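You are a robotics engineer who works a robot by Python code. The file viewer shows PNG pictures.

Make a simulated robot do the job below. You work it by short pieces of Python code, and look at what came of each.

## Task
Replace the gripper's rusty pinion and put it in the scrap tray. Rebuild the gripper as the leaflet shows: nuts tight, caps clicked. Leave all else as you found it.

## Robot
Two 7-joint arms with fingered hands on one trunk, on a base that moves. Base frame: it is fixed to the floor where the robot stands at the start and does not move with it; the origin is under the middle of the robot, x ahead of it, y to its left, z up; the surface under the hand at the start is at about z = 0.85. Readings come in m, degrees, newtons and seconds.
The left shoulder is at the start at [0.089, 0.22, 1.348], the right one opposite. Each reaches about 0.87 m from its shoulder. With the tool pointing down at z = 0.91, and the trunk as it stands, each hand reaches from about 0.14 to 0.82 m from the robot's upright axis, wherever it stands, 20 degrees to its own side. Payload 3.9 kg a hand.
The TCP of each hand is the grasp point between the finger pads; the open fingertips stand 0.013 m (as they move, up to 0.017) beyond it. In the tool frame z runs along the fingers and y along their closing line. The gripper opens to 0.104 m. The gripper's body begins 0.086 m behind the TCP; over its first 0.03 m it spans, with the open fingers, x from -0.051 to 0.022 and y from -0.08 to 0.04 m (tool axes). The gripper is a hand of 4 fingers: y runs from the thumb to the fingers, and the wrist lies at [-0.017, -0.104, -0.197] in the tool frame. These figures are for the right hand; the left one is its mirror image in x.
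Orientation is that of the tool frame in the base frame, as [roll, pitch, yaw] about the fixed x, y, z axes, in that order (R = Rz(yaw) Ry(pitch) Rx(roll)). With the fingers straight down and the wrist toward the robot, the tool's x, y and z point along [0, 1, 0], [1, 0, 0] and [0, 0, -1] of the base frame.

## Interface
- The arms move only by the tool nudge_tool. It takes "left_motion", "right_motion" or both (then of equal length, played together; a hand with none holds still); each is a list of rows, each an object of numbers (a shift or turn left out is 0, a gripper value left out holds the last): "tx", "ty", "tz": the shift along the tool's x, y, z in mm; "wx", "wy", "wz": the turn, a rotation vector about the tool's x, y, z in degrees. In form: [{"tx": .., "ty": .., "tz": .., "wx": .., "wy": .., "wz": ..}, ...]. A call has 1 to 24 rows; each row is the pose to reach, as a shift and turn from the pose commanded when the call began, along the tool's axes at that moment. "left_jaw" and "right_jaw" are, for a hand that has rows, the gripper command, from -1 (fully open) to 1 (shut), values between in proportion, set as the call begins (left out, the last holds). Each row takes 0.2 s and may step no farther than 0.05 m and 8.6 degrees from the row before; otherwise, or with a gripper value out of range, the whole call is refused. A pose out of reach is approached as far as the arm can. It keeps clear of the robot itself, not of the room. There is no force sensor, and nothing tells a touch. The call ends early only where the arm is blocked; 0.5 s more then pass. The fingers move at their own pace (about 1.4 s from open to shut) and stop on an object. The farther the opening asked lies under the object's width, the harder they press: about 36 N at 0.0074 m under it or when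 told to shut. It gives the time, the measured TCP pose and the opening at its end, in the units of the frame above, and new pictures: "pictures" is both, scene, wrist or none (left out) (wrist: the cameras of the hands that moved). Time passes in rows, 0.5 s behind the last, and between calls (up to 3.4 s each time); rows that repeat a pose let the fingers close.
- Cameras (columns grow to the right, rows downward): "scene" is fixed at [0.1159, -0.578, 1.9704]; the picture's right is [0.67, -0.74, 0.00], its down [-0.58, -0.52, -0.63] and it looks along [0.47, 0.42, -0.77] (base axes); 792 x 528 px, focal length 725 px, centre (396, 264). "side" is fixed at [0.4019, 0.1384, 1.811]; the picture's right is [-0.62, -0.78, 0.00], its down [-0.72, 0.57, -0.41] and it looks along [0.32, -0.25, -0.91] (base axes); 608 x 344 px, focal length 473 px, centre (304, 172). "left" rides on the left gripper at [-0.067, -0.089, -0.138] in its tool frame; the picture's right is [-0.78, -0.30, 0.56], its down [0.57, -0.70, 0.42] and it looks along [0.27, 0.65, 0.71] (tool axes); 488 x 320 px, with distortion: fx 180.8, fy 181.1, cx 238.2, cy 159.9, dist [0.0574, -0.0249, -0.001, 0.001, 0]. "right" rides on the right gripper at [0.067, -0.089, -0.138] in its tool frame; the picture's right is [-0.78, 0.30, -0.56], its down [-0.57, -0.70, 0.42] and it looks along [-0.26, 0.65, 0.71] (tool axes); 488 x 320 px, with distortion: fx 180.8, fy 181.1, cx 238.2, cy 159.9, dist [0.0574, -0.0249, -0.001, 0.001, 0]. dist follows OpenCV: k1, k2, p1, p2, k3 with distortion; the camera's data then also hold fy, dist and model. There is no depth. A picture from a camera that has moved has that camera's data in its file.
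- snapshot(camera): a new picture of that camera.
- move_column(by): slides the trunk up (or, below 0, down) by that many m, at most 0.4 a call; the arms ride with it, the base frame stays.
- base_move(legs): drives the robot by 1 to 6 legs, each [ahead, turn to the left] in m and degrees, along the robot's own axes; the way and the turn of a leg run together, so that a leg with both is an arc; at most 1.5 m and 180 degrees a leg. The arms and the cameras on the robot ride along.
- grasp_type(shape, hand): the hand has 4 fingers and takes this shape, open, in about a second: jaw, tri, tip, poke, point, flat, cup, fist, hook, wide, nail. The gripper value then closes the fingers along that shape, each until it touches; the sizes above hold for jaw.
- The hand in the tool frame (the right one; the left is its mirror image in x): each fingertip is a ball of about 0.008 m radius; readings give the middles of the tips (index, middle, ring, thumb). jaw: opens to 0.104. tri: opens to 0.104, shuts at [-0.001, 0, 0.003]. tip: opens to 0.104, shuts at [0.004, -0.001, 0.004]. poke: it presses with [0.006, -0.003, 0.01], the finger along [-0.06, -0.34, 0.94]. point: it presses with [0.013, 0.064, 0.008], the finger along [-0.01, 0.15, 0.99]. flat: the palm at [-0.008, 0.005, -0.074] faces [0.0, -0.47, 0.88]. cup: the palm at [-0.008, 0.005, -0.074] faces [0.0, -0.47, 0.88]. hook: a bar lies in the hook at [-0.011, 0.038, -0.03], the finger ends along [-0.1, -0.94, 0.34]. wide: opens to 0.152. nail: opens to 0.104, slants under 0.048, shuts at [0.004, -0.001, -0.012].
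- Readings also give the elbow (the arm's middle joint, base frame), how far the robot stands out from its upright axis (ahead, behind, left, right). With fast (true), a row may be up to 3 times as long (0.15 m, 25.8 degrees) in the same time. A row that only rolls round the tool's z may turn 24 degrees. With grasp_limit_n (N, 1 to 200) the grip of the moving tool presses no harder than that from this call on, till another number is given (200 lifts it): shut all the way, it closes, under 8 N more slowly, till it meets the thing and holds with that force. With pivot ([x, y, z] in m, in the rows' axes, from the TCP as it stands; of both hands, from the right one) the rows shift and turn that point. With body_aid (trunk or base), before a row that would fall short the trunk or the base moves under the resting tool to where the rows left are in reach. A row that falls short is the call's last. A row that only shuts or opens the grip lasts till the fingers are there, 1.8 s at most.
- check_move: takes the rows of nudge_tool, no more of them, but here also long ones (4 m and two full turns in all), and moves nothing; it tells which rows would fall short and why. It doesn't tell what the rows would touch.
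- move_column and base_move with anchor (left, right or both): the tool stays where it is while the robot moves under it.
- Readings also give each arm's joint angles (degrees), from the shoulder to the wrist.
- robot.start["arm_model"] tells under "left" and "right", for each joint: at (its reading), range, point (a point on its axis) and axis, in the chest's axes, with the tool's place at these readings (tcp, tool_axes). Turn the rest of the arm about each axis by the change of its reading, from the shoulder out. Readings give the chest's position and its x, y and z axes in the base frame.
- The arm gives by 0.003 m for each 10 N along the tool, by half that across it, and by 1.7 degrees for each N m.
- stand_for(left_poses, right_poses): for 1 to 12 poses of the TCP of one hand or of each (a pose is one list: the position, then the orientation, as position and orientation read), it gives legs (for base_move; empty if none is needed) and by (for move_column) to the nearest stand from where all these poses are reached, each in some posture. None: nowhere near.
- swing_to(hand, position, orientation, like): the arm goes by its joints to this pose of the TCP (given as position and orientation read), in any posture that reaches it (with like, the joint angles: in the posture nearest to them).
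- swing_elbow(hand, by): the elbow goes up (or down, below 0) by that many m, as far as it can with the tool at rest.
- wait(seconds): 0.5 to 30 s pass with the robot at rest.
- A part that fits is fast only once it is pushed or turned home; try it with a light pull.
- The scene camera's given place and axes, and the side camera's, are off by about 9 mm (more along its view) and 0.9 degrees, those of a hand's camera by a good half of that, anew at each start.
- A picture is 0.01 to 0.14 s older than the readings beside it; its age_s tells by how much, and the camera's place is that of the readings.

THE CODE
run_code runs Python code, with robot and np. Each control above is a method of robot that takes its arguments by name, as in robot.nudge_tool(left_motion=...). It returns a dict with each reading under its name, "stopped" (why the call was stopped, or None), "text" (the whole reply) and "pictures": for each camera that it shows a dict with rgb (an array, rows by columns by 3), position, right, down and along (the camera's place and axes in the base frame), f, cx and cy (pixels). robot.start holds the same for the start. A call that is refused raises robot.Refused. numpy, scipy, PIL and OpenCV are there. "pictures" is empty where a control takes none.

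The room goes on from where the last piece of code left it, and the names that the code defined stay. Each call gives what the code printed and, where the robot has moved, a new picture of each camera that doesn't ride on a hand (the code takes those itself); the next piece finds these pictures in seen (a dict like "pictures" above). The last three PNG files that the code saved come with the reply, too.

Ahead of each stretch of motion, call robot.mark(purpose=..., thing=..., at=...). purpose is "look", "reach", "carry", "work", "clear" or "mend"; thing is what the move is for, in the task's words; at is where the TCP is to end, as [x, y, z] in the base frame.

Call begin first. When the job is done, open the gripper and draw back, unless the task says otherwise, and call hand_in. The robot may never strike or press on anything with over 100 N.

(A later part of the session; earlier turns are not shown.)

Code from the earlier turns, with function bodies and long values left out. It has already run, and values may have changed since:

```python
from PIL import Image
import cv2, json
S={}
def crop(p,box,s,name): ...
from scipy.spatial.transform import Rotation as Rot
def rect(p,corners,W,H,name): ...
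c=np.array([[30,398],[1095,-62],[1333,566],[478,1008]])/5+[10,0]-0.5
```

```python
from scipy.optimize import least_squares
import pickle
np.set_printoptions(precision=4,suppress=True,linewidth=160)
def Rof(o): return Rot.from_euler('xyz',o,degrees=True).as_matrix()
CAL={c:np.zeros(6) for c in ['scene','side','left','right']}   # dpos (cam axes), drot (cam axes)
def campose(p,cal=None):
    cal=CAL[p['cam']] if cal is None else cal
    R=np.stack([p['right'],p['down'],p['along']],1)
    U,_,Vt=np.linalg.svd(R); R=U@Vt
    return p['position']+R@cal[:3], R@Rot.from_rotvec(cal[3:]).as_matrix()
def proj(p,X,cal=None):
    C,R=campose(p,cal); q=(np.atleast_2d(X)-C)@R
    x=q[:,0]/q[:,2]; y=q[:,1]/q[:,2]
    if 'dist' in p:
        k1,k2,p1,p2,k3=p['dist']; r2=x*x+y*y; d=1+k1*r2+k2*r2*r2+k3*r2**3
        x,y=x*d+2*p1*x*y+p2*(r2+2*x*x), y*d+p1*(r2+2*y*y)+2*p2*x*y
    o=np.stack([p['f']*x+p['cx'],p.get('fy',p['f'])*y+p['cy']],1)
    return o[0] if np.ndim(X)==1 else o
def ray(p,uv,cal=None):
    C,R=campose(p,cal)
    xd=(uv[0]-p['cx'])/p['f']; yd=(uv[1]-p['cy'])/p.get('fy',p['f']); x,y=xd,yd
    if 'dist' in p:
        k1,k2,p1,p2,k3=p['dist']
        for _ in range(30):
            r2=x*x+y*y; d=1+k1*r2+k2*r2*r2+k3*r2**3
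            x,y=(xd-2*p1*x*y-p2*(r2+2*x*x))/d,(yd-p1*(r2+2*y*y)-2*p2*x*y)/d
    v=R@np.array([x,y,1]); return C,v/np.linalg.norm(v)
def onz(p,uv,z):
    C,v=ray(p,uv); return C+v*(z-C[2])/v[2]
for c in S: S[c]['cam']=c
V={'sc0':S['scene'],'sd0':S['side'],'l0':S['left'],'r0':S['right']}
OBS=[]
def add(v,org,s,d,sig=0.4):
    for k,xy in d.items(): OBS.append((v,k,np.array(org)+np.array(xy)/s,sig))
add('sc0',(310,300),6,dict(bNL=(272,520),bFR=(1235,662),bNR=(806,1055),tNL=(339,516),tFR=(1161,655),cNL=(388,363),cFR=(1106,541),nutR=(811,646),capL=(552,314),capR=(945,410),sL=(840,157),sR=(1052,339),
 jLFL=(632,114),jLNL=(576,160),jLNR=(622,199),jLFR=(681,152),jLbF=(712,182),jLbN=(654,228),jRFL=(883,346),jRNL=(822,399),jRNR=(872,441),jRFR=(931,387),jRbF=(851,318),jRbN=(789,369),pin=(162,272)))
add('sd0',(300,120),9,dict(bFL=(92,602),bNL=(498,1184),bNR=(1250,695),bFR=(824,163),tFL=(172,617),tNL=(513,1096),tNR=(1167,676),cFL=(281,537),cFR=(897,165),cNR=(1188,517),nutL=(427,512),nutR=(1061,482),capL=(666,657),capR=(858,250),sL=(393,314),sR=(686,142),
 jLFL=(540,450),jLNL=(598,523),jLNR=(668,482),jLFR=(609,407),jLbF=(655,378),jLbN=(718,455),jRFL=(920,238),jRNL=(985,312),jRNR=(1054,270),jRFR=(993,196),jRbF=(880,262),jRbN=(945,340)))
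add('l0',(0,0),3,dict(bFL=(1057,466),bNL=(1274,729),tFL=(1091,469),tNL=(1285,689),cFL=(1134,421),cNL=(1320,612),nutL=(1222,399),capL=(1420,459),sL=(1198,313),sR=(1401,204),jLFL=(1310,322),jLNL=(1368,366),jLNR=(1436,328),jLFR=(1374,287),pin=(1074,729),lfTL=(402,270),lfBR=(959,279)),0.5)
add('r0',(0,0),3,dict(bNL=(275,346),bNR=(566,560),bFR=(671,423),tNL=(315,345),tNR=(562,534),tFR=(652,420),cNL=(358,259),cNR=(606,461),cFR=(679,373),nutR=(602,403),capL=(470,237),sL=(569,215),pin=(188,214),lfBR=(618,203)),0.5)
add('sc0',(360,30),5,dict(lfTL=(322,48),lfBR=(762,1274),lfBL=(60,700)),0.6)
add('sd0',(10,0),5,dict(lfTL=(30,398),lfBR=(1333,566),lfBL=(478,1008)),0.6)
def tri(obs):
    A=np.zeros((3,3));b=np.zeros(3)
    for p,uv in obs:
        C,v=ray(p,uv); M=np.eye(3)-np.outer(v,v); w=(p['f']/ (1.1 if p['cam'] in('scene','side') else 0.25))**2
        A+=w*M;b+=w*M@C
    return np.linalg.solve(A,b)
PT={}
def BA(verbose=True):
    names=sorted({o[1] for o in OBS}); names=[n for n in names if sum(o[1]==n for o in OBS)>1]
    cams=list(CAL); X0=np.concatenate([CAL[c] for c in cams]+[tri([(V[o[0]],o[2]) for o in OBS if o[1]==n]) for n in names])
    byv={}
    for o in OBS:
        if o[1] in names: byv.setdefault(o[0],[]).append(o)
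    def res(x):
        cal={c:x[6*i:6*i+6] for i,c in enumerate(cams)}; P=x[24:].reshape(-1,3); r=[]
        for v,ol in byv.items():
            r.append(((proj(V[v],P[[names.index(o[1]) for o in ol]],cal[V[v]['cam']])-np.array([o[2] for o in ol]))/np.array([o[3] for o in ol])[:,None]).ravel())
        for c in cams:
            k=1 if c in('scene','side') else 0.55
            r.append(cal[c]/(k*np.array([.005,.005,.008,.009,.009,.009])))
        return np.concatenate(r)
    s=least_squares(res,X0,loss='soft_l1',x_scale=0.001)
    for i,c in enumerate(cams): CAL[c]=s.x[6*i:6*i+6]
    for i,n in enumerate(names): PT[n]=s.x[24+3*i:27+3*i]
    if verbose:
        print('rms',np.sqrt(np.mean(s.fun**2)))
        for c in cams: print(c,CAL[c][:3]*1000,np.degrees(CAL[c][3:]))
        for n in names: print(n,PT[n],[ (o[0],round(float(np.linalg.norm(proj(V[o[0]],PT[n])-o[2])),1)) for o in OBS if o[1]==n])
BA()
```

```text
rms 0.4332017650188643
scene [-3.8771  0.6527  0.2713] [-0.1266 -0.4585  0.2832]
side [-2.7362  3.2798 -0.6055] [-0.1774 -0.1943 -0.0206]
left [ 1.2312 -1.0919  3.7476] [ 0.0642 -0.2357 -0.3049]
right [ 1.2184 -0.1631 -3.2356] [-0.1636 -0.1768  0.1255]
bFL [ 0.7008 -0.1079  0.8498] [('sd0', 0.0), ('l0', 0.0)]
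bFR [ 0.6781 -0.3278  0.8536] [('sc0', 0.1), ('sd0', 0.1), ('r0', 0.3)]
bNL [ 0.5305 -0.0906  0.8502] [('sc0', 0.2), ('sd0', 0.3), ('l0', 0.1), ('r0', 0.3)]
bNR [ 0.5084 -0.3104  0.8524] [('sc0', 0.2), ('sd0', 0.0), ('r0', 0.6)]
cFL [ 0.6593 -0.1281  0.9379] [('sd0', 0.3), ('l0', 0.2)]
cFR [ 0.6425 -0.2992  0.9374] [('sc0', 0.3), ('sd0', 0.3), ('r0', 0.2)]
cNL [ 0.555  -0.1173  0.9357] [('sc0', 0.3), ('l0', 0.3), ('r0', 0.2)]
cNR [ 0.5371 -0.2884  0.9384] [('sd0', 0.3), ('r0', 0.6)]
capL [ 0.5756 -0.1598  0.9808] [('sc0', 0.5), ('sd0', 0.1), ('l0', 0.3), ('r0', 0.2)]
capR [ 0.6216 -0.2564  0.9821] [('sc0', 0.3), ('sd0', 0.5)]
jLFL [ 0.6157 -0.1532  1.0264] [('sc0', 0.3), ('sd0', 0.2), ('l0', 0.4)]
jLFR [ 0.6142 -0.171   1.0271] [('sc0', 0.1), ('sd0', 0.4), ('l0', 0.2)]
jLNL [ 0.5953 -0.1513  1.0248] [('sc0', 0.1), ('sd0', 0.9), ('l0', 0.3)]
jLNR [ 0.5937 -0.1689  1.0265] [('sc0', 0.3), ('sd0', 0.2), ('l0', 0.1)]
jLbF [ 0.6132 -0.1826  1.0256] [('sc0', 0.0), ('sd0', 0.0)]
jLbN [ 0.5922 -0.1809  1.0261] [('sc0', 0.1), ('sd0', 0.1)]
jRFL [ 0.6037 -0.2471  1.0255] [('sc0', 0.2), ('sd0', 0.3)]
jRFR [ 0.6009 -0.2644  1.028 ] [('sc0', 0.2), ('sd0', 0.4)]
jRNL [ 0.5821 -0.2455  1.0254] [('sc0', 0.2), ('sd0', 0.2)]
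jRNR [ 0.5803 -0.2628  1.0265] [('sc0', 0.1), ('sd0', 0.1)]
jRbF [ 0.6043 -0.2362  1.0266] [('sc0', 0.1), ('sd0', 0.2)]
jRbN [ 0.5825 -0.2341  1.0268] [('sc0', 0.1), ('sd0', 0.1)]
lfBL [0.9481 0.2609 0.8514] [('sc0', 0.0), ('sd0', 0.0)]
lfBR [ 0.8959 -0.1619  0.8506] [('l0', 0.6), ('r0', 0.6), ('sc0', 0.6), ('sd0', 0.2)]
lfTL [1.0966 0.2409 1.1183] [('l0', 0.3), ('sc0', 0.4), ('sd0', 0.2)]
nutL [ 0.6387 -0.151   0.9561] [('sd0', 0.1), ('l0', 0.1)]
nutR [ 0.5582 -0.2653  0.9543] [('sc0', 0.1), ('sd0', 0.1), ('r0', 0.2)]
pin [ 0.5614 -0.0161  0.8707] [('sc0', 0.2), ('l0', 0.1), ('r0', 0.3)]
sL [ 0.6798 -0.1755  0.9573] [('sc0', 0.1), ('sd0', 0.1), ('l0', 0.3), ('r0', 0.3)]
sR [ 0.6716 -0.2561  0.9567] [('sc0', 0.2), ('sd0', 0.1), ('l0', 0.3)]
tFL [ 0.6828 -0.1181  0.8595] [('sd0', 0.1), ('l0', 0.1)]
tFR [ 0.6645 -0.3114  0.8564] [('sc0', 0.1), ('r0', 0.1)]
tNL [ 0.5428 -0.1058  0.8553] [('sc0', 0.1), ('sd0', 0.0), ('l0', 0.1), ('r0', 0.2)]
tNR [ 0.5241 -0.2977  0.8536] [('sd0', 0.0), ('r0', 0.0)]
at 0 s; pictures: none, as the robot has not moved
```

```python
crop(S['scene'],(240,140,380,270),8,'a.png')
crop(S['side'],(465,110,608,250),8,'b.png')
AM=robot.start['arm_model']
def FK(h,q,chest=np.array([-0.0007,-0.0001,1.3382])):
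    m=AM[h]; R=np.eye(3); t=np.zeros(3); pts=[]
    for i in range(7):
        p=np.array(m['point'][i]); a=np.array(m['axis'][i]); a=a/np.linalg.norm(a)
        pts.append(R@p+t+chest)
        Ri=Rot.from_rotvec(a*np.radians(q[i]-m['at'][i])).as_matrix()
        t=t+R@(p-Ri@p); R=R@Ri
    return R@np.array(m['tcp'])+t+chest, R@np.array(m['tool_axes']).T, np.array(pts)
def Rdown(psi):
    # psi: heading of tool y in base (deg)
    return Rof([180,0,90+psi])
def IK(h,p,R,q0,chest=np.array([-0.0007,-0.0001,1.3382]),w=0.002):
    lo,hi=np.array(AM[h]['range']).T
    def f(q):
        pp,RR,_=FK(h,q,chest)
        return np.concatenate([(pp-p)*1000,np.degrees(Rot.from_matrix(RR@R.T).as_rotvec()),w*(q-q0)])
    s=least_squares(f,np.clip(q0,lo+3,hi-3),bounds=(lo+2,hi-2))
    return s.x,np.linalg.norm(s.fun[:6])
for h in ['right','left']:
    for sg in (1,-1):
        q=np.array(AM[h]['at'])
        for psi in range(0,sg*200,sg*20):
            q,e=IK(h,np.array([0.5985,-0.208,0.95]),Rdown(psi),q)
            print(h,psi,np.round(q),round(e,1),FK(h,q)[2][3])
            if e>3: break
for n,uv in dict(e1=(150,244),e2=(400,515),far1=(600,230),far2=(790,365),blk=(730,500)).items(): print(n,onz(S['scene'],uv,0.85))
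for uv in [(372,193),(335,216),(383,256),(421,234)]: print('tray',onz(S['scene'],uv,0.88))
```

```text
right 0 [ 13.  22. -21. 100.   8. -70.  29.] 0.0 [ 0.165  -0.318   1.0797]
right 20 [ 14.  29. -20. 100.  27. -65.   8.] 0.0 [ 0.1712 -0.3473  1.0947]
right 40 [ 18.  33. -19.  97.  47. -66. -16.] 0.0 [ 0.1879 -0.3641  1.1114]
right 60 [ 23.  34. -18.  90.  63. -72. -39.] 0.0 [ 0.2141 -0.3665  1.1275]
right 80 [ 31.  34. -19.  80.  73. -81. -61.] 0.0 [ 0.247 -0.358  1.146]
right 100 [ 39.  32. -22.  67.  79. -91. -81.] 0.0 [ 0.2826 -0.3402  1.1687]
right 120 [  49.   28.  -27.   53.   80. -100. -101.] 0.0 [ 0.3166 -0.3123  1.1956]
right 140 [  58.   23.  -34.   37.   79. -106. -123.] 0.0 [ 0.3459 -0.2712  1.2264]
right 160 [  69.   18.  -58.   21.   91. -106. -146.] 0.9 [ 0.3644 -0.223   1.2599]
right 180 [  71.   15.  -69.   21.   91. -108. -162.] 1.2 [ 0.3643 -0.2064  1.2603]
right 0 [ 13.  22. -21. 100.   8. -70.  29.] 0.0 [ 0.165  -0.318   1.0797]
right -20 [ 14.  16. -22.  97.  -7. -77.  48.] 0.0 [ 0.1702 -0.286   1.0719]
right -40 [ 17.  10. -22.  91. -18. -86.  65.] 0.0 [ 0.1854 -0.2553  1.0721]
right -60 [ 22.   4. -21.  82. -25. -96.  81.] 0.0 [ 0.2077 -0.2256  1.0802]
right -80 [  29.   -0.  -17.   72.  -28. -104.   97.] 0.0 [ 0.2346 -0.1986  1.0963]
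right -100 [  36.   -4.  -11.   60.  -27. -111.  114.] 0.0 [ 0.264  -0.1767  1.1206]
right -120 [  47.  -10.    8.   44.  -36. -113.  129.] 0.0 [ 0.2936 -0.143   1.1587]
right -140 [  60.   -9.   27.   27.  -38. -113.  148.] 0.0 [ 0.3293 -0.1409  1.2085]
right -160 [  69.   -1.   22.   10.  -17. -111.  170.] 1.3 [ 0.3574 -0.1634  1.2562]
right -180 [  79.   -9.  107.   26.  -89. -102.  170.] 9.3 [ 0.3545 -0.1394  1.2651]
left 0 [  71.   -9.  -61.   37. -154.   64. -114.] 0.0 [0.3282 0.0964 1.2418]
left 20 [  77.  -21.  -53.   16. -162.   67.  -99.] 1.4 [0.3005 0.0384 1.2671]
left 40 [  77.  -21.  -53.   17. -162.   71.  -82.] 10.4 [0.3002 0.0389 1.2656]
left 0 [  71.   -9.  -61.   37. -154.   64. -114.] 0.0 [0.3282 0.0964 1.2418]
left -20 [  67.   -2.  -61.   44. -146.   54. -136.] 0.0 [0.3382 0.1327 1.2301]
left -40 [  64.    1.  -58.   42. -132.   45. -167.] 0.0 [0.3376 0.1478 1.2196]
left -60 [  84.    6. -102.   45.  -90.   23. -170.] 11.0 [0.3649 0.1458 1.2963]
e1 [0.4897 0.4536 0.85  ]
e2 [ 0.4142 -0.299   0.85  ]
far1 [ 1.13  -0.213  0.85 ]
far2 [ 1.076  -0.6376  0.85  ]
blk [ 0.7762 -0.6691  0.85  ]
tray [0.8758 0.1918 0.88  ]
tray [0.7774 0.2035 0.88  ]
tray [0.7641 0.0576 0.88  ]
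tray [0.8568 0.0394 0.88  ]
at 0 s; pictures: a.png, b.png
```

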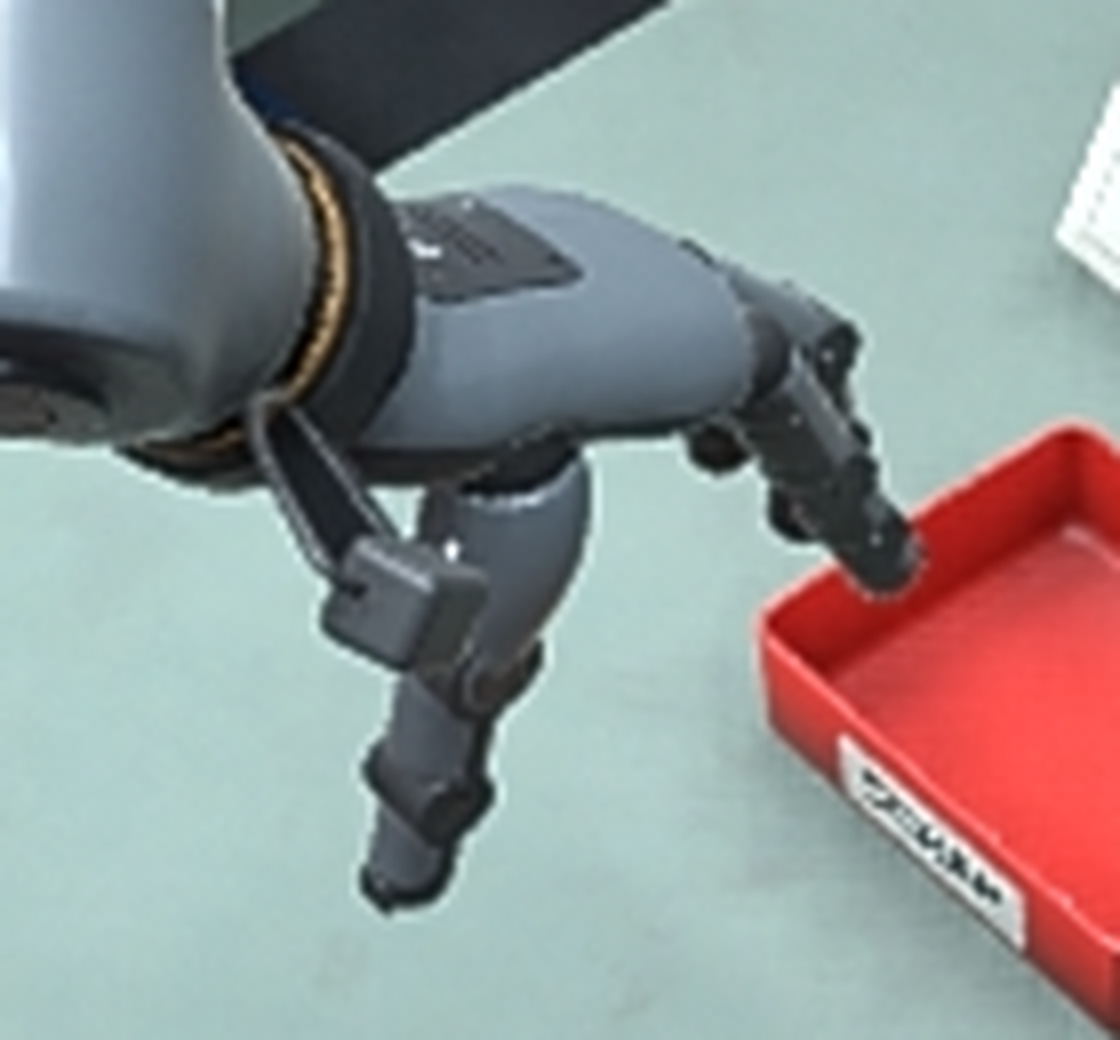

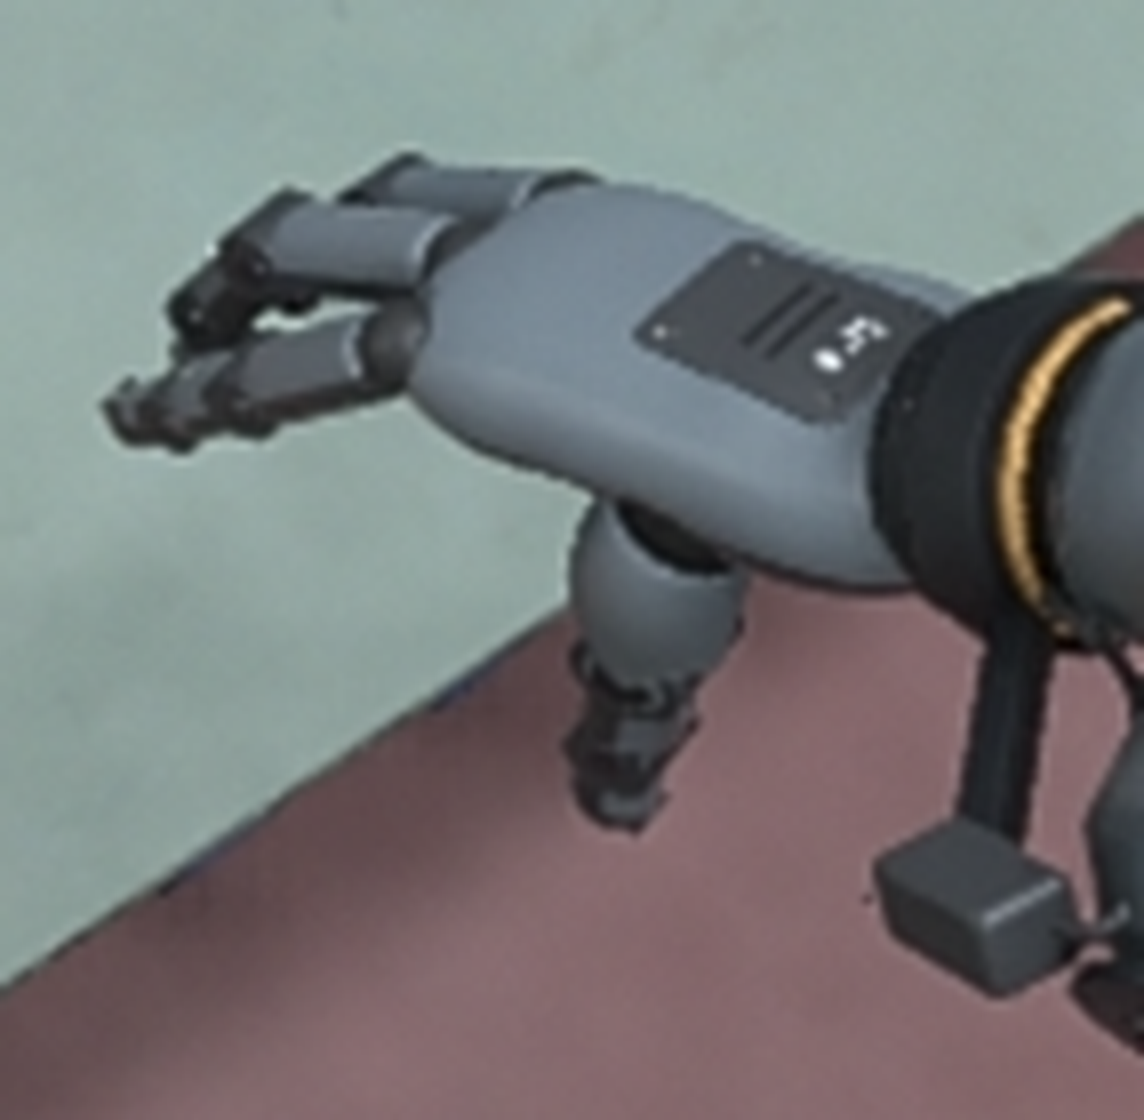

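```python
from scipy.spatial.transform import Slerp
st={'last':robot.start}
CMD={h:[np.array(robot.start[h+'_position'],float),Rdown(0)] for h in ('left','right')}
def psi_of(R): return np.degrees(np.arctan2(R[1,1],R[0,1]))
def show(r,h):
    p=np.array(r[h+'_position']); R=Rof(r[h+'_orientation'])
    print('t',r['clock'],h,'pos',p,'psi %.1f'%psi_of(R),'| err mm',np.round((p-CMD[h][0])*1000,1),'deg',np.round(np.degrees(Rot.from_matrix(R@CMD[h][1].T).as_rotvec()),1),'gap',r[h+'_finger_gap'],'stopped',r['stopped'])
    print('   tips',np.round(np.array(r[h+'_fingertips'])*1000,1).tolist(),'q',r[h+'_joint angles'])
def jawv(g): return float(np.clip(1-2*g/0.104,-1,1))
def mkrows(h,poses):
    p0,R0=CMD[h]; rows=[]
    for p,R in poses:
        t=R0.T@(p-p0)*1000; w=np.degrees(Rot.from_matrix(R0.T@R).as_rotvec())
        rows.append(dict(tx=float(t[0]),ty=float(t[1]),tz=float(t[2]),wx=float(w[0]),wy=float(w[1]),wz=float(w[2])))
    return rows
def path(h,wps,start=None):
    # wps: (pos, R or psi or None, step[m per row]); eased end of the last leg
    p0,R0=CMD[h] if start is None else start; out=[]
    for k,(p,R,step) in enumerate(wps):
        p=np.array(p,float); R=R0 if R is None else (Rdown(R) if np.isscalar(R) else R)
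        rv=Rot.from_matrix(R0.T@R).as_rotvec()
        n=max(1,int(np.ceil(max(np.linalg.norm(p-p0)/step,np.degrees(np.linalg.norm(rv))/8.2)-1e-6)))
        for i in range(1,n+1): out.append((p0+(p-p0)*i/n,R0@Rot.from_rotvec(rv*i/n).as_matrix()))
        p0,R0=p,R
    return out
def play(h,poses,gap=None,lim=None,quiet=False,**kw):
    r=None
    nch=int(np.ceil(len(poses)/24))
    for i in range(nch):
        ch=poses[i*24:(i+1)*24]
        a={h+'_motion':mkrows(h,ch)}; a.update(kw)
        if gap is not None and i==0: a[h+'_jaw']=jawv(gap)
        if lim is not None and i==0: a['grasp_limit_n']=lim
        r=robot.nudge_tool(**a); st['last']=r
        CMD[h]=[ch[-1][0].copy(),ch[-1][1].copy()]
        if r['stopped']:
            print('STOPPED',r['text']); show(r,h); raise RuntimeError('stopped')
    if not quiet: show(r,h)
    return r
def go(h,wps,**kw): return play(h,path(h,wps),**kw)
def grip(h,gap,lim=None,n=1,**kw): return play(h,[(CMD[h][0],CMD[h][1])]*n,gap=gap,lim=lim,**kw)
def snap(c,name=None):
    r=robot.snapshot(camera=c); p=r['pictures'][c]; p['cam']=c
    for h in('left','right'):
        if h+'_position' in r:
            p[h]=(np.array(r[h+'_position']),Rof(r[h+'_orientation']),np.array(r[h+'_fingertips']))
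    if name: V[name]=p
    return p
A0=np.array([0.5985,-0.2083,0]); TH=-5.75
def AW(a,b,z): 
    t=np.radians(TH); return np.array([A0[0]+a*np.cos(t)-b*np.sin(t),A0[1]+a*np.sin(t)+b*np.cos(t),z])
def WA(p):
    t=np.radians(TH); d=np.array(p)-A0; return np.array([d[0]*np.cos(t)+d[1]*np.sin(t),-d[0]*np.sin(t)+d[1]*np.cos(t),p[2]])
robot.mark(purpose='reach',thing='near cap',at=[0.5756,-0.16,0.975])
r=robot.grasp_type(shape='tri',hand='right'); show(r,'right')
r=go('right',[((0.52,-0.23,1.075),45,0.04)],gap=0.042)
p=snap('right','r1'); print(p.keys()); crop(p,(0,0,488,320),3,'a.png')
```

```text
t 0.9 right pos [ 0.4216 -0.3242  1.0695] psi 0.1 | err mm [-0.1  0.   0. ] deg [-0.   0.   0.1] gap 0.1037 stopped None
   tips [[12.0, 58.8, 3.2], [-11.0, 60.2, 4.1], [-30.1, -7.0, -51.9], [0.1, -59.8, 0.7]] q [-18.7, 38.5, 5.5, 143.8, 29.5, -82.7, 23.2]
t 2.8 right pos [ 0.5193 -0.2311  1.0766] psi 45.0 | err mm [-0.7 -1.1  1.6] deg [-0.3  0.  -0. ] gap 0.0418 stopped None
   tips [[9.2, 27.1, 3.8], [-11.5, 28.5, 4.2], [-29.7, -6.3, -54.1], [-0.2, -30.4, 3.8]] q [10.4, 45.7, -7.1, 123.4, 60.2, -80.1, -9.5]
dict_keys(['position', 'right', 'down', 'along', 'f', 'cx', 'cy', 'fy', 'dist', 'model', 'age_s', 'rgb', 'cam'])
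at 3 s; pictures: scene, side, a.png
```

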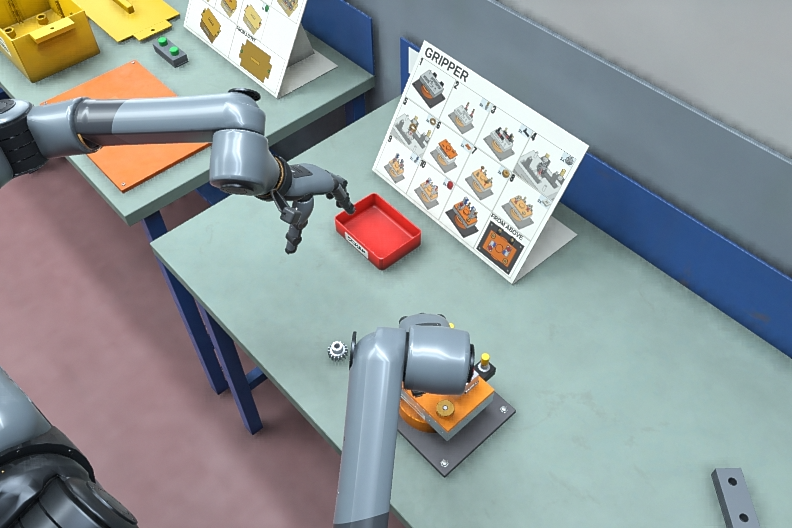

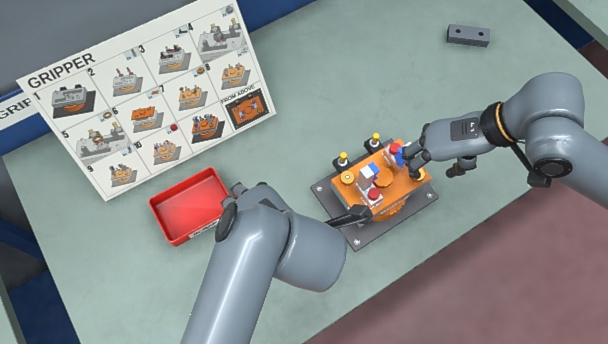

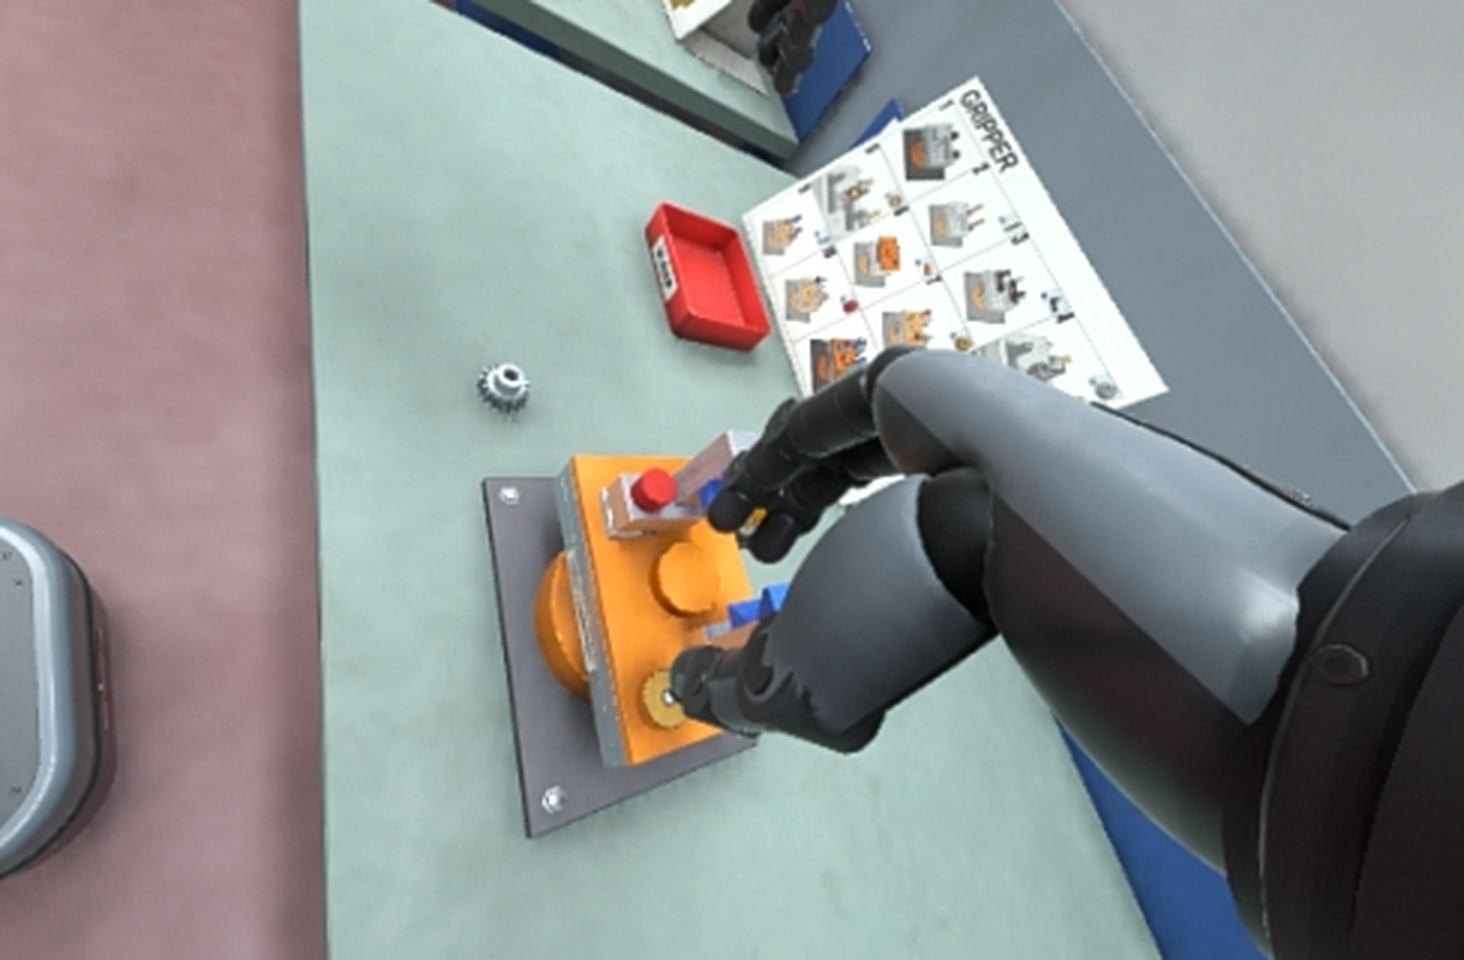

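```python
add('r1',(0,0),3,dict(bNL=(484,478),bNR=(529,837),tNL=(509,494),tNR=(553,799),cNL=(574,456),cNR=(628,763),capL=(654,484),nutR=(669,697),pin=(510,374),lfTL=(977,76),lfBL=(743,217),lfTR=(1168,391)),0.5)
add('sc0',(360,30),5,dict(lfTR=(1146,578)),0.6)
V['r1']['right_']=(np.array(r['right_position']),Rof(r['right_orientation']),np.array(r['right_fingertips']))
def snap(c,name=None):
    r=robot.snapshot(camera=c); p=r['pictures'][c]; p['cam']=c; L=st['last']
    for h in('left','right'):
        p[h+'_']=(np.array(L[h+'_position']),Rof(L[h+'_orientation']),np.array(L[h+'_fingertips']))
    if name: V[name]=p
    return p
robot.mark(purpose='reach',thing='far cap',at=[0.6216,-0.2564,0.976])
r=go('right',[((0.6225,-0.2564,1.058),76,0.035)])
p=snap('right','r2'); crop(p,(110,80,370,320),5,'a.png')
p=snap('left','l2'); crop(p,(288,0,488,260),5,'b.png')
```

```text
t 4.0 right pos [ 0.6237 -0.2571  1.0574] psi 76.0 | err mm [ 1.2 -0.7 -0.6] deg [ 0.2  0.4 -0. ] gap 0.0429 stopped None
   tips [[9.2, 27.1, 3.8], [-11.0, 28.3, 4.5], [-29.7, -6.3, -54.1], [-0.2, -30.4, 3.8]] q [37.8, 42.6, -15.2, 81.3, 81.2, -88.1, -54.1]
at 4 s; pictures: scene, side, a.png, b.png
```

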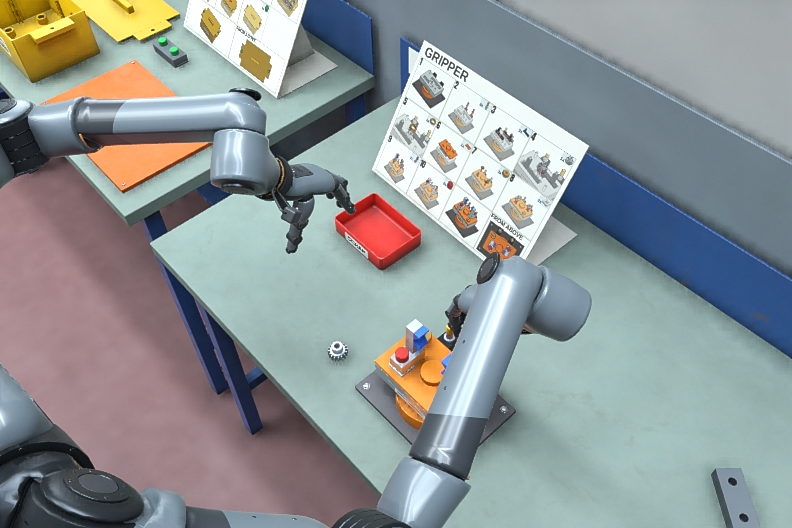

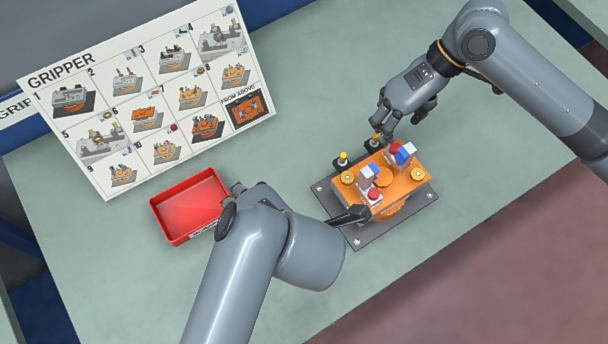

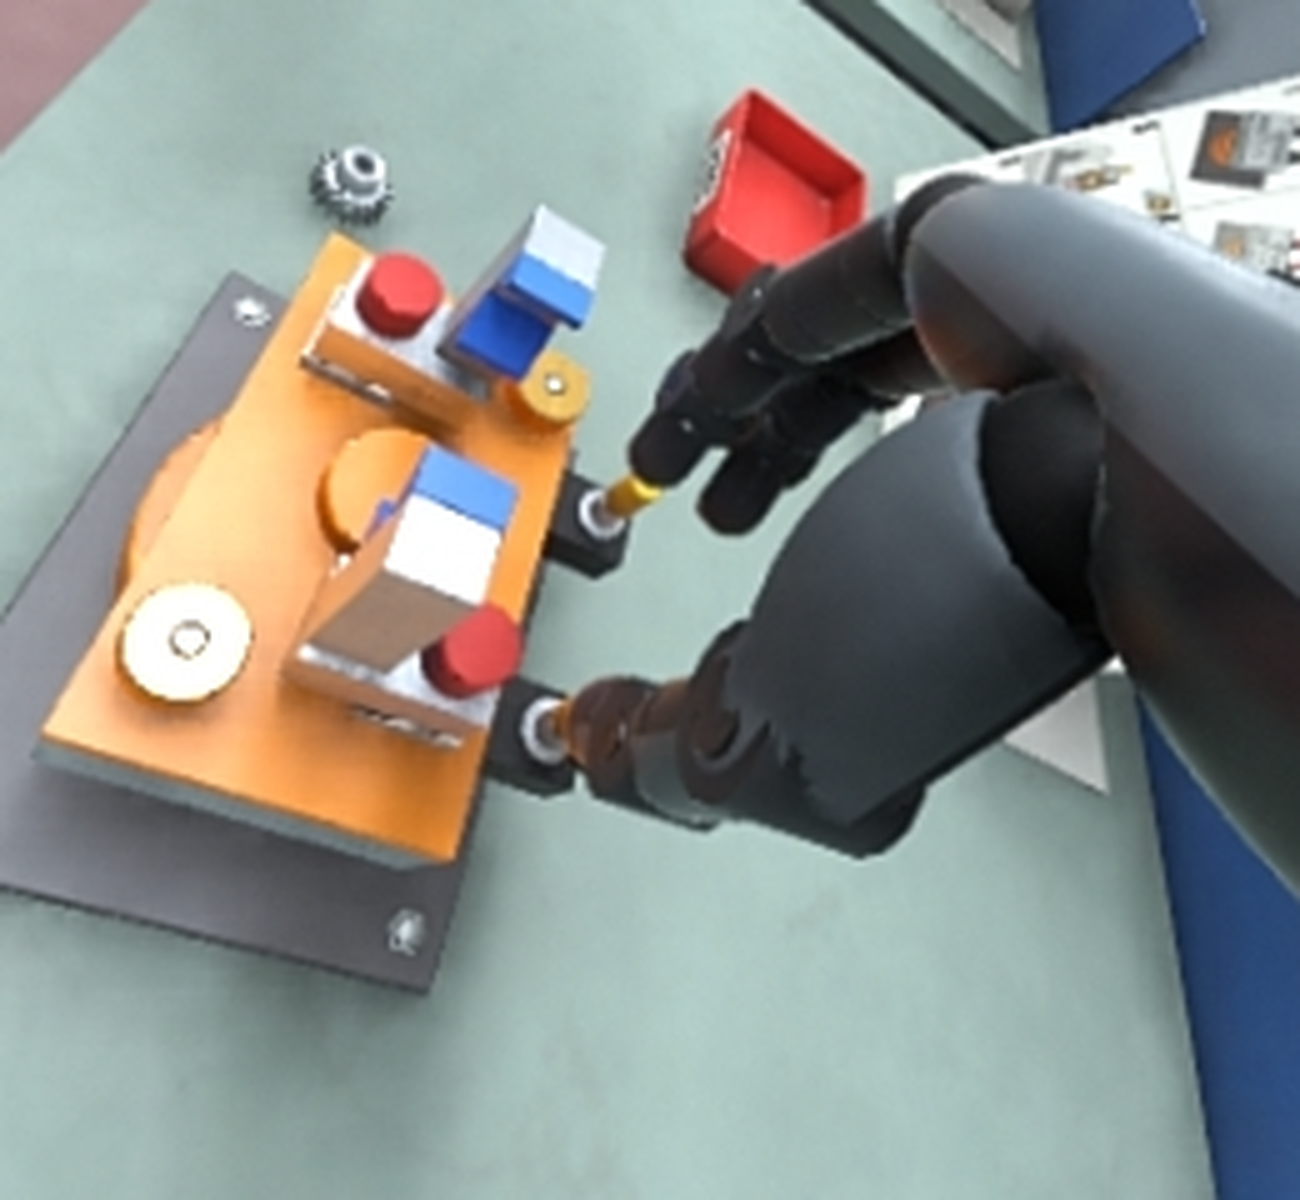

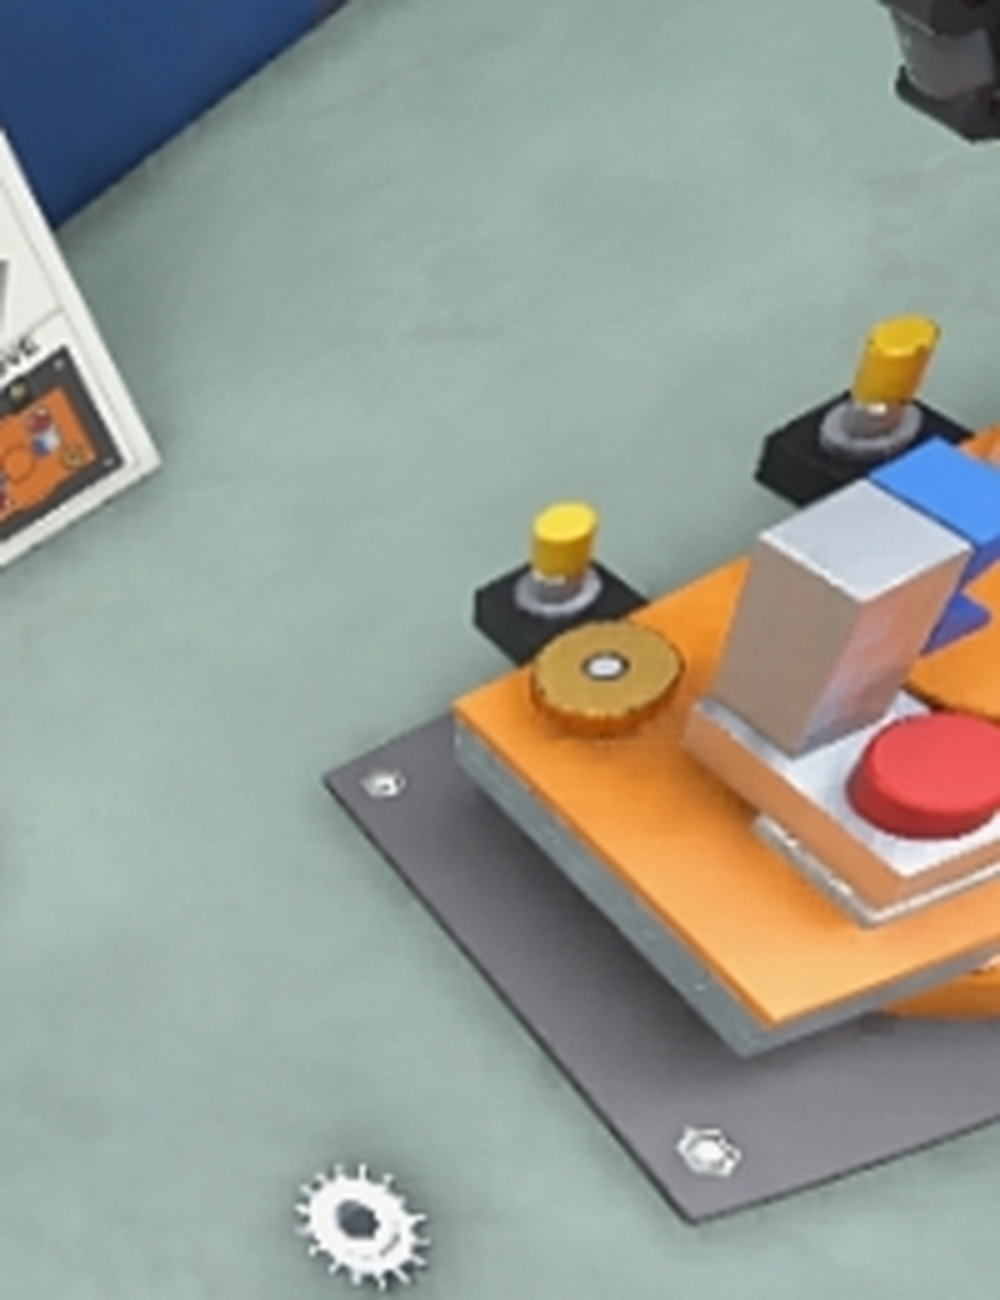

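```python
add('r2',(110,80),5,dict(bNL=(233,270),bFR=(429,990),tNL=(251,311),tFR=(407,929),cNL=(334,232),cNR=(43,736),cFR=(455,860),capL=(404,283),nutL=(556,385),nutR=(189,639),pin=(365,160),
  jLNL=(541,205),jLFL=(606,247),jLNR=(521,250),jLFR=(590,291),jLbN=(507,281),jLbF=(578,323),jRbN=(431,443),jRbF=(518,487),jRNL=(410,491),jRFL=(503,533),jRNR=(380,568),jRFR=(481,606)),0.4)
from PIL import ImageDraw
def circ(c,r,n=40,R=np.eye(3)):
    t=np.linspace(0,2*np.pi,n+1); return np.array(c)+np.stack([r*np.cos(t),r*np.sin(t),0*t],1)@R.T
def ball(p,c,r):
    C,_=campose(p); v=c-C; v/=np.linalg.norm(v); a=np.cross(v,[0.1,0.2,1]); a/=np.linalg.norm(a); b=np.cross(v,a)
    return circ(c,r,R=np.stack([a,b,v],1))
def tipsW(p,h):
    P,R,T=p[h+'_']; return T@R.T+P
def dens(L,n=6):
    L=np.array(L); return np.concatenate([np.linspace(L[i],L[i+1],n,endpoint=False) for i in range(len(L)-1)]+[L[-1:]])
def over(p,box,s,name,lines=(),tips=None,gamma=1,side=False):
    rgb=p['rgb'] if gamma==1 else (255*(p['rgb']/255.)**gamma).astype(np.uint8)
    im=Image.fromarray(rgb).crop(box); im=im.resize((int(im.width*s),int(im.height*s)),Image.BICUBIC); im0=im.copy(); d=ImageDraw.Draw(im)
    L=[(l,(0,255,0)) for l in lines]
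    if tips: L+=[(ball(p,c,0.008),(255,255,0)) for c in tipsW(p,tips)[[0,1,3]]]
    for l,col in L:
        uv=(proj(p,np.array(l))-box[:2])*s; d.line([tuple(x) for x in uv],fill=col,width=1)
    if side:
        o=Image.new('RGB',(im.width*2,im.height)); o.paste(im0,(0,0)); o.paste(im,(im.width,0)); im=o
    im.save(name)
def rectA(a0,a1,b0,b1,z): return dens([AW(a0,b0,z),AW(a1,b0,z),AW(a1,b1,z),AW(a0,b1,z),AW(a0,b0,z)])
BA()
for n in sorted(PT): print(n,np.round(WA(PT[n])*1000,1))
over(V['r2'],(160,130,300,260),9,'a.png',tips='right',gamma=0.6)
```

```text
rms 0.5752939467538477
scene [-4.0528  1.773   8.2253] [-0.0413 -0.5654  0.6145]
side [-0.2787  2.4579  2.7699] [-0.3093 -0.2243  0.1396]
left [ 0.6508 -0.9727  1.2203] [ 0.0262 -0.1762 -0.1279]
right [ 0.5451 -1.4454 -5.8796] [-0.1801 -0.3359  0.494 ]
bFL [ 0.6973 -0.1074  0.8534] [('sd0', 0.0), ('l0', 0.0)]
bFR [ 0.6731 -0.3239  0.8591] [('sc0', 0.1), ('sd0', 0.3), ('r0', 0.4), ('r2', 0.4)]
bNL [ 0.5278 -0.0891  0.8583] [('sc0', 0.1), ('sd0', 0.2), ('l0', 0.2), ('r0', 0.6), ('r1', 0.3), ('r2', 0.6)]
bNR [ 0.5053 -0.3066  0.8584] [('sc0', 0.2), ('sd0', 0.1), ('r0', 0.5), ('r1', 0.2)]
cFL [ 0.6558 -0.1273  0.9419] [('sd0', 0.3), ('l0', 0.2)]
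cFR [ 0.6388 -0.2962  0.942 ] [('sc0', 0.7), ('sd0', 0.2), ('r0', 0.0), ('r2', 0.4)]
cNL [ 0.5524 -0.116   0.9418] [('sc0', 0.2), ('l0', 0.5), ('r0', 0.4), ('r1', 0.9), ('r2', 0.2)]
cNR [ 0.5355 -0.2857  0.9399] [('sd0', 0.9), ('r0', 0.5), ('r1', 0.7), ('r2', 0.2)]
capL [ 0.5725 -0.1581  0.9856] [('sc0', 0.6), ('sd0', 0.2), ('l0', 0.1), ('r0', 0.3), ('r1', 0.7), ('r2', 0.3)]
capR [ 0.6179 -0.2539  0.9863] [('sc0', 0.3), ('sd0', 0.5)]
jLFL [ 0.6128 -0.1522  1.0301] [('sc0', 0.4), ('sd0', 0.3), ('l0', 0.1), ('r2', 0.5)]
jLFR [ 0.6111 -0.1698  1.0305] [('sc0', 0.2), ('sd0', 0.4), ('l0', 0.4), ('r2', 0.3)]
jLNL [ 0.5922 -0.1498  1.0298] [('sc0', 0.3), ('sd0', 0.8), ('l0', 0.7), ('r2', 0.4)]
jLNR [ 0.5905 -0.1675  1.0302] [('sc0', 0.1), ('sd0', 0.3), ('l0', 0.3), ('r2', 0.6)]
jLbF [ 0.6098 -0.1811  1.0293] [('sc0', 0.2), ('sd0', 0.1), ('r2', 0.3)]
jLbN [ 0.5887 -0.1793  1.0302] [('sc0', 0.2), ('sd0', 0.3), ('r2', 0.6)]
jRFL [ 0.6004 -0.2449  1.0293] [('sc0', 0.1), ('sd0', 0.3), ('r2', 0.1)]
jRFR [ 0.598  -0.2624  1.0312] [('sc0', 0.3), ('sd0', 0.5), ('r2', 0.3)]
jRNL [ 0.5786 -0.2431  1.0296] [('sc0', 0.1), ('sd0', 0.3), ('r2', 0.2)]
jRNR [ 0.5769 -0.2606  1.0298] [('sc0', 0.3), ('sd0', 0.2), ('r2', 0.3)]
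jRbF [ 0.601  -0.234   1.0308] [('sc0', 0.2), ('sd0', 0.3), ('r2', 0.2)]
jRbN [ 0.5794 -0.2318  1.0313] [('sc0', 0.4), ('sd0', 0.1), ('r2', 0.3)]
lfBL [0.9431 0.2577 0.8576] [('sc0', 0.2), ('sd0', 0.3), ('r1', 0.6)]
lfBR [ 0.8893 -0.1606  0.8564] [('l0', 0.5), ('r0', 0.7), ('sc0', 0.8), ('sd0', 0.2)]
lfTL [1.0913 0.2374 1.1203] [('l0', 0.1), ('sc0', 0.4), ('sd0', 0.3), ('r1', 0.2)]
lfTR [ 1.0373 -0.1804  1.1187] [('r1', 0.2), ('sc0', 0.2)]
nutL [ 0.6357 -0.1503  0.9593] [('sd0', 0.2), ('l0', 0.1), ('r2', 0.1)]
nutR [ 0.5552 -0.2627  0.959 ] [('sc0', 0.3), ('sd0', 0.1), ('r0', 0.1), ('r1', 0.8), ('r2', 0.0)]
pin [ 0.5584 -0.0159  0.8782] [('sc0', 0.2), ('l0', 0.2), ('r0', 0.3), ('r1', 0.2), ('r2', 0.3)]
sL [ 0.6757 -0.1739  0.962 ] [('sc0', 0.1), ('sd0', 0.1), ('l0', 0.3), ('r0', 0.2)]
sR [ 0.6674 -0.2538  0.9612] [('sc0', 0.1), ('sd0', 0.1), ('l0', 0.3)]
tFL [ 0.6795 -0.1176  0.863 ] [('sd0', 0.1), ('l0', 0.1)]
tFR [ 0.6599 -0.3079  0.8617] [('sc0', 0.0), ('r0', 0.2), ('r2', 0.0)]
tNL [ 0.54   -0.1044  0.8618] [('sc0', 0.0), ('sd0', 0.1), ('l0', 0.1), ('r0', 0.4), ('r1', 0.3), ('r2', 0.4)]
tNR [ 0.5215 -0.2946  0.8588] [('sd0', 0.1), ('r0', 0.3), ('r1', 0.4)]
bFL [ 88.2 110.3 853.4]
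bFR [  85.8 -107.5  859.1]
bNL [-82.3 111.5 858.3]
bNR [ -82.9 -107.2  858.4]
cFL [ 48.9  86.3 941.9]
cFR [ 48.9 -83.4 942. ]
cNL [-55.2  87.3 941.8]
cNR [-55.  -83.3 939.9]
capL [-30.9  47.4 985.6]
capR [ 23.8 -43.4 986.3]
jLFL [   8.6   57.3 1030.1]
jLFR [   8.7   39.6 1030.5]
jLNL [ -12.1   57.6 1029.8]
jLNR [ -12.    39.8 1030.2]
jLbF [   8.5   28.2 1029.3]
jLbN [ -12.6   27.9 1030.2]
jRFL [   5.5  -36.2 1029.3]
jRFR [   5.   -53.8 1031.2]
jRNL [ -16.3  -36.6 1029.6]
jRNR [ -16.2  -54.2 1029.8]
jRbF [   5.1  -25.3 1030.8]
jRbN [ -16.6  -25.3 1031.3]
lfBL [296.1 498.1 857.6]
lfBR [284.6  76.6 856.4]
lfTL [ 445.6  492.8 1120.3]
lfTR [ 433.8   71.7 1118.7]
nutL [ 31.2  61.5 959.3]
nutR [-37.6 -58.5 959. ]
pin [-59.2 187.4 878.2]
sL [ 73.4  41.9 962. ]
sR [ 73.1 -38.3 961.2]
tFL [ 71.5  98.4 863. ]
tFR [ 71.  -92.9 861.7]
tNL [-68.6  97.5 861.8]
tNR [-68.  -93.5 858.8]
at 4 s; pictures: a.png
```

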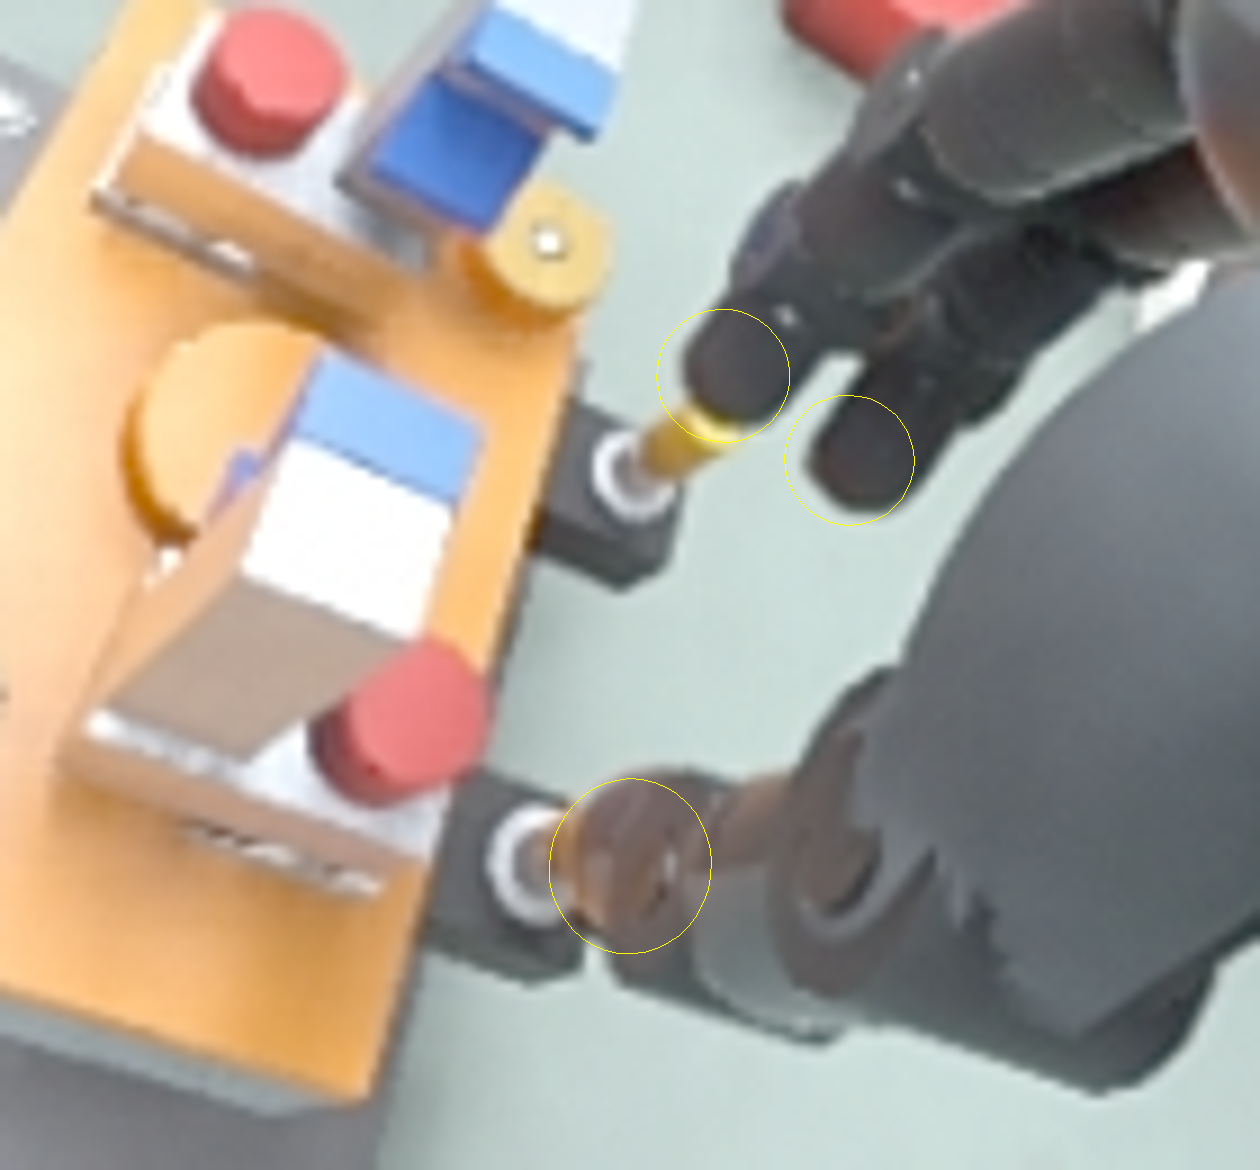

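```python
def camR(p):
    R=np.stack([p['right'],p['down'],p['along']],1); U,_,Vt=np.linalg.svd(R); return U@Vt
for h,v in(('right','r0'),('left','l0')):
    V[v][h+'_']=(np.array(robot.start[h+'_position']),Rof(robot.start[h+'_orientation']),np.array(robot.start[h+'_fingertips']))
for v,h in(('r0','right'),('r1','right'),('r2','right'),('l0','left'),('l2','left')):
    P,R,T=V[v][h+'_']; print(v,R.T@(V[v]['position']-P)*1000,np.degrees(Rot.from_matrix(R.T@camR(V[v])).as_rotvec()),V[v]['position'])
r=robot.snapshot(camera='right'); print(r.keys(),r['text'],r['pictures']['right']['position'])
for v in('sc0','sd0'):
    for h in('left','right'): V[v][h+'_']=V[h[0]+'0'][h+'_']
over(V['sc0'],(275,185,370,265),9,'a.png',tips='left',gamma=0.6)
over(V['sd0'],(470,130,565,220),9,'b.png',tips='right',gamma=0.6)
over(V['l0'],(190,120,300,300),6,'c.png',tips='left',gamma=0.6)
```

```text
r0 [  66.354   -88.1843 -137.6   ] [-36.0298  47.0981 139.9227] [ 0.3334 -0.258   1.2071]
r1 [  67.2615  -88.7261 -137.1267] [-36.1705  47.1189 139.7394] [ 0.409  -0.2456  1.2138]
r2 [  67.6549  -88.5372 -135.9857] [-36.0478  47.0954 139.7228] [ 0.5375 -0.3271  1.1937]
l0 [ -67.1399  -89.4    -137.383 ] [ -36.2177  -46.9137 -139.639 ] [ 0.5148 -0.0223  1.2459]
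l2 [ -66.1399  -89.1396 -137.2294] [ -36.1087  -46.972  -139.7482] [ 0.5165 -0.0209  1.2442]
dict_keys(['stopped', 'text', 'taken', 'pictures']) taken [ 0.5375 -0.3271  1.1937]
at 4 s; pictures: a.png, b.png, c.png
```

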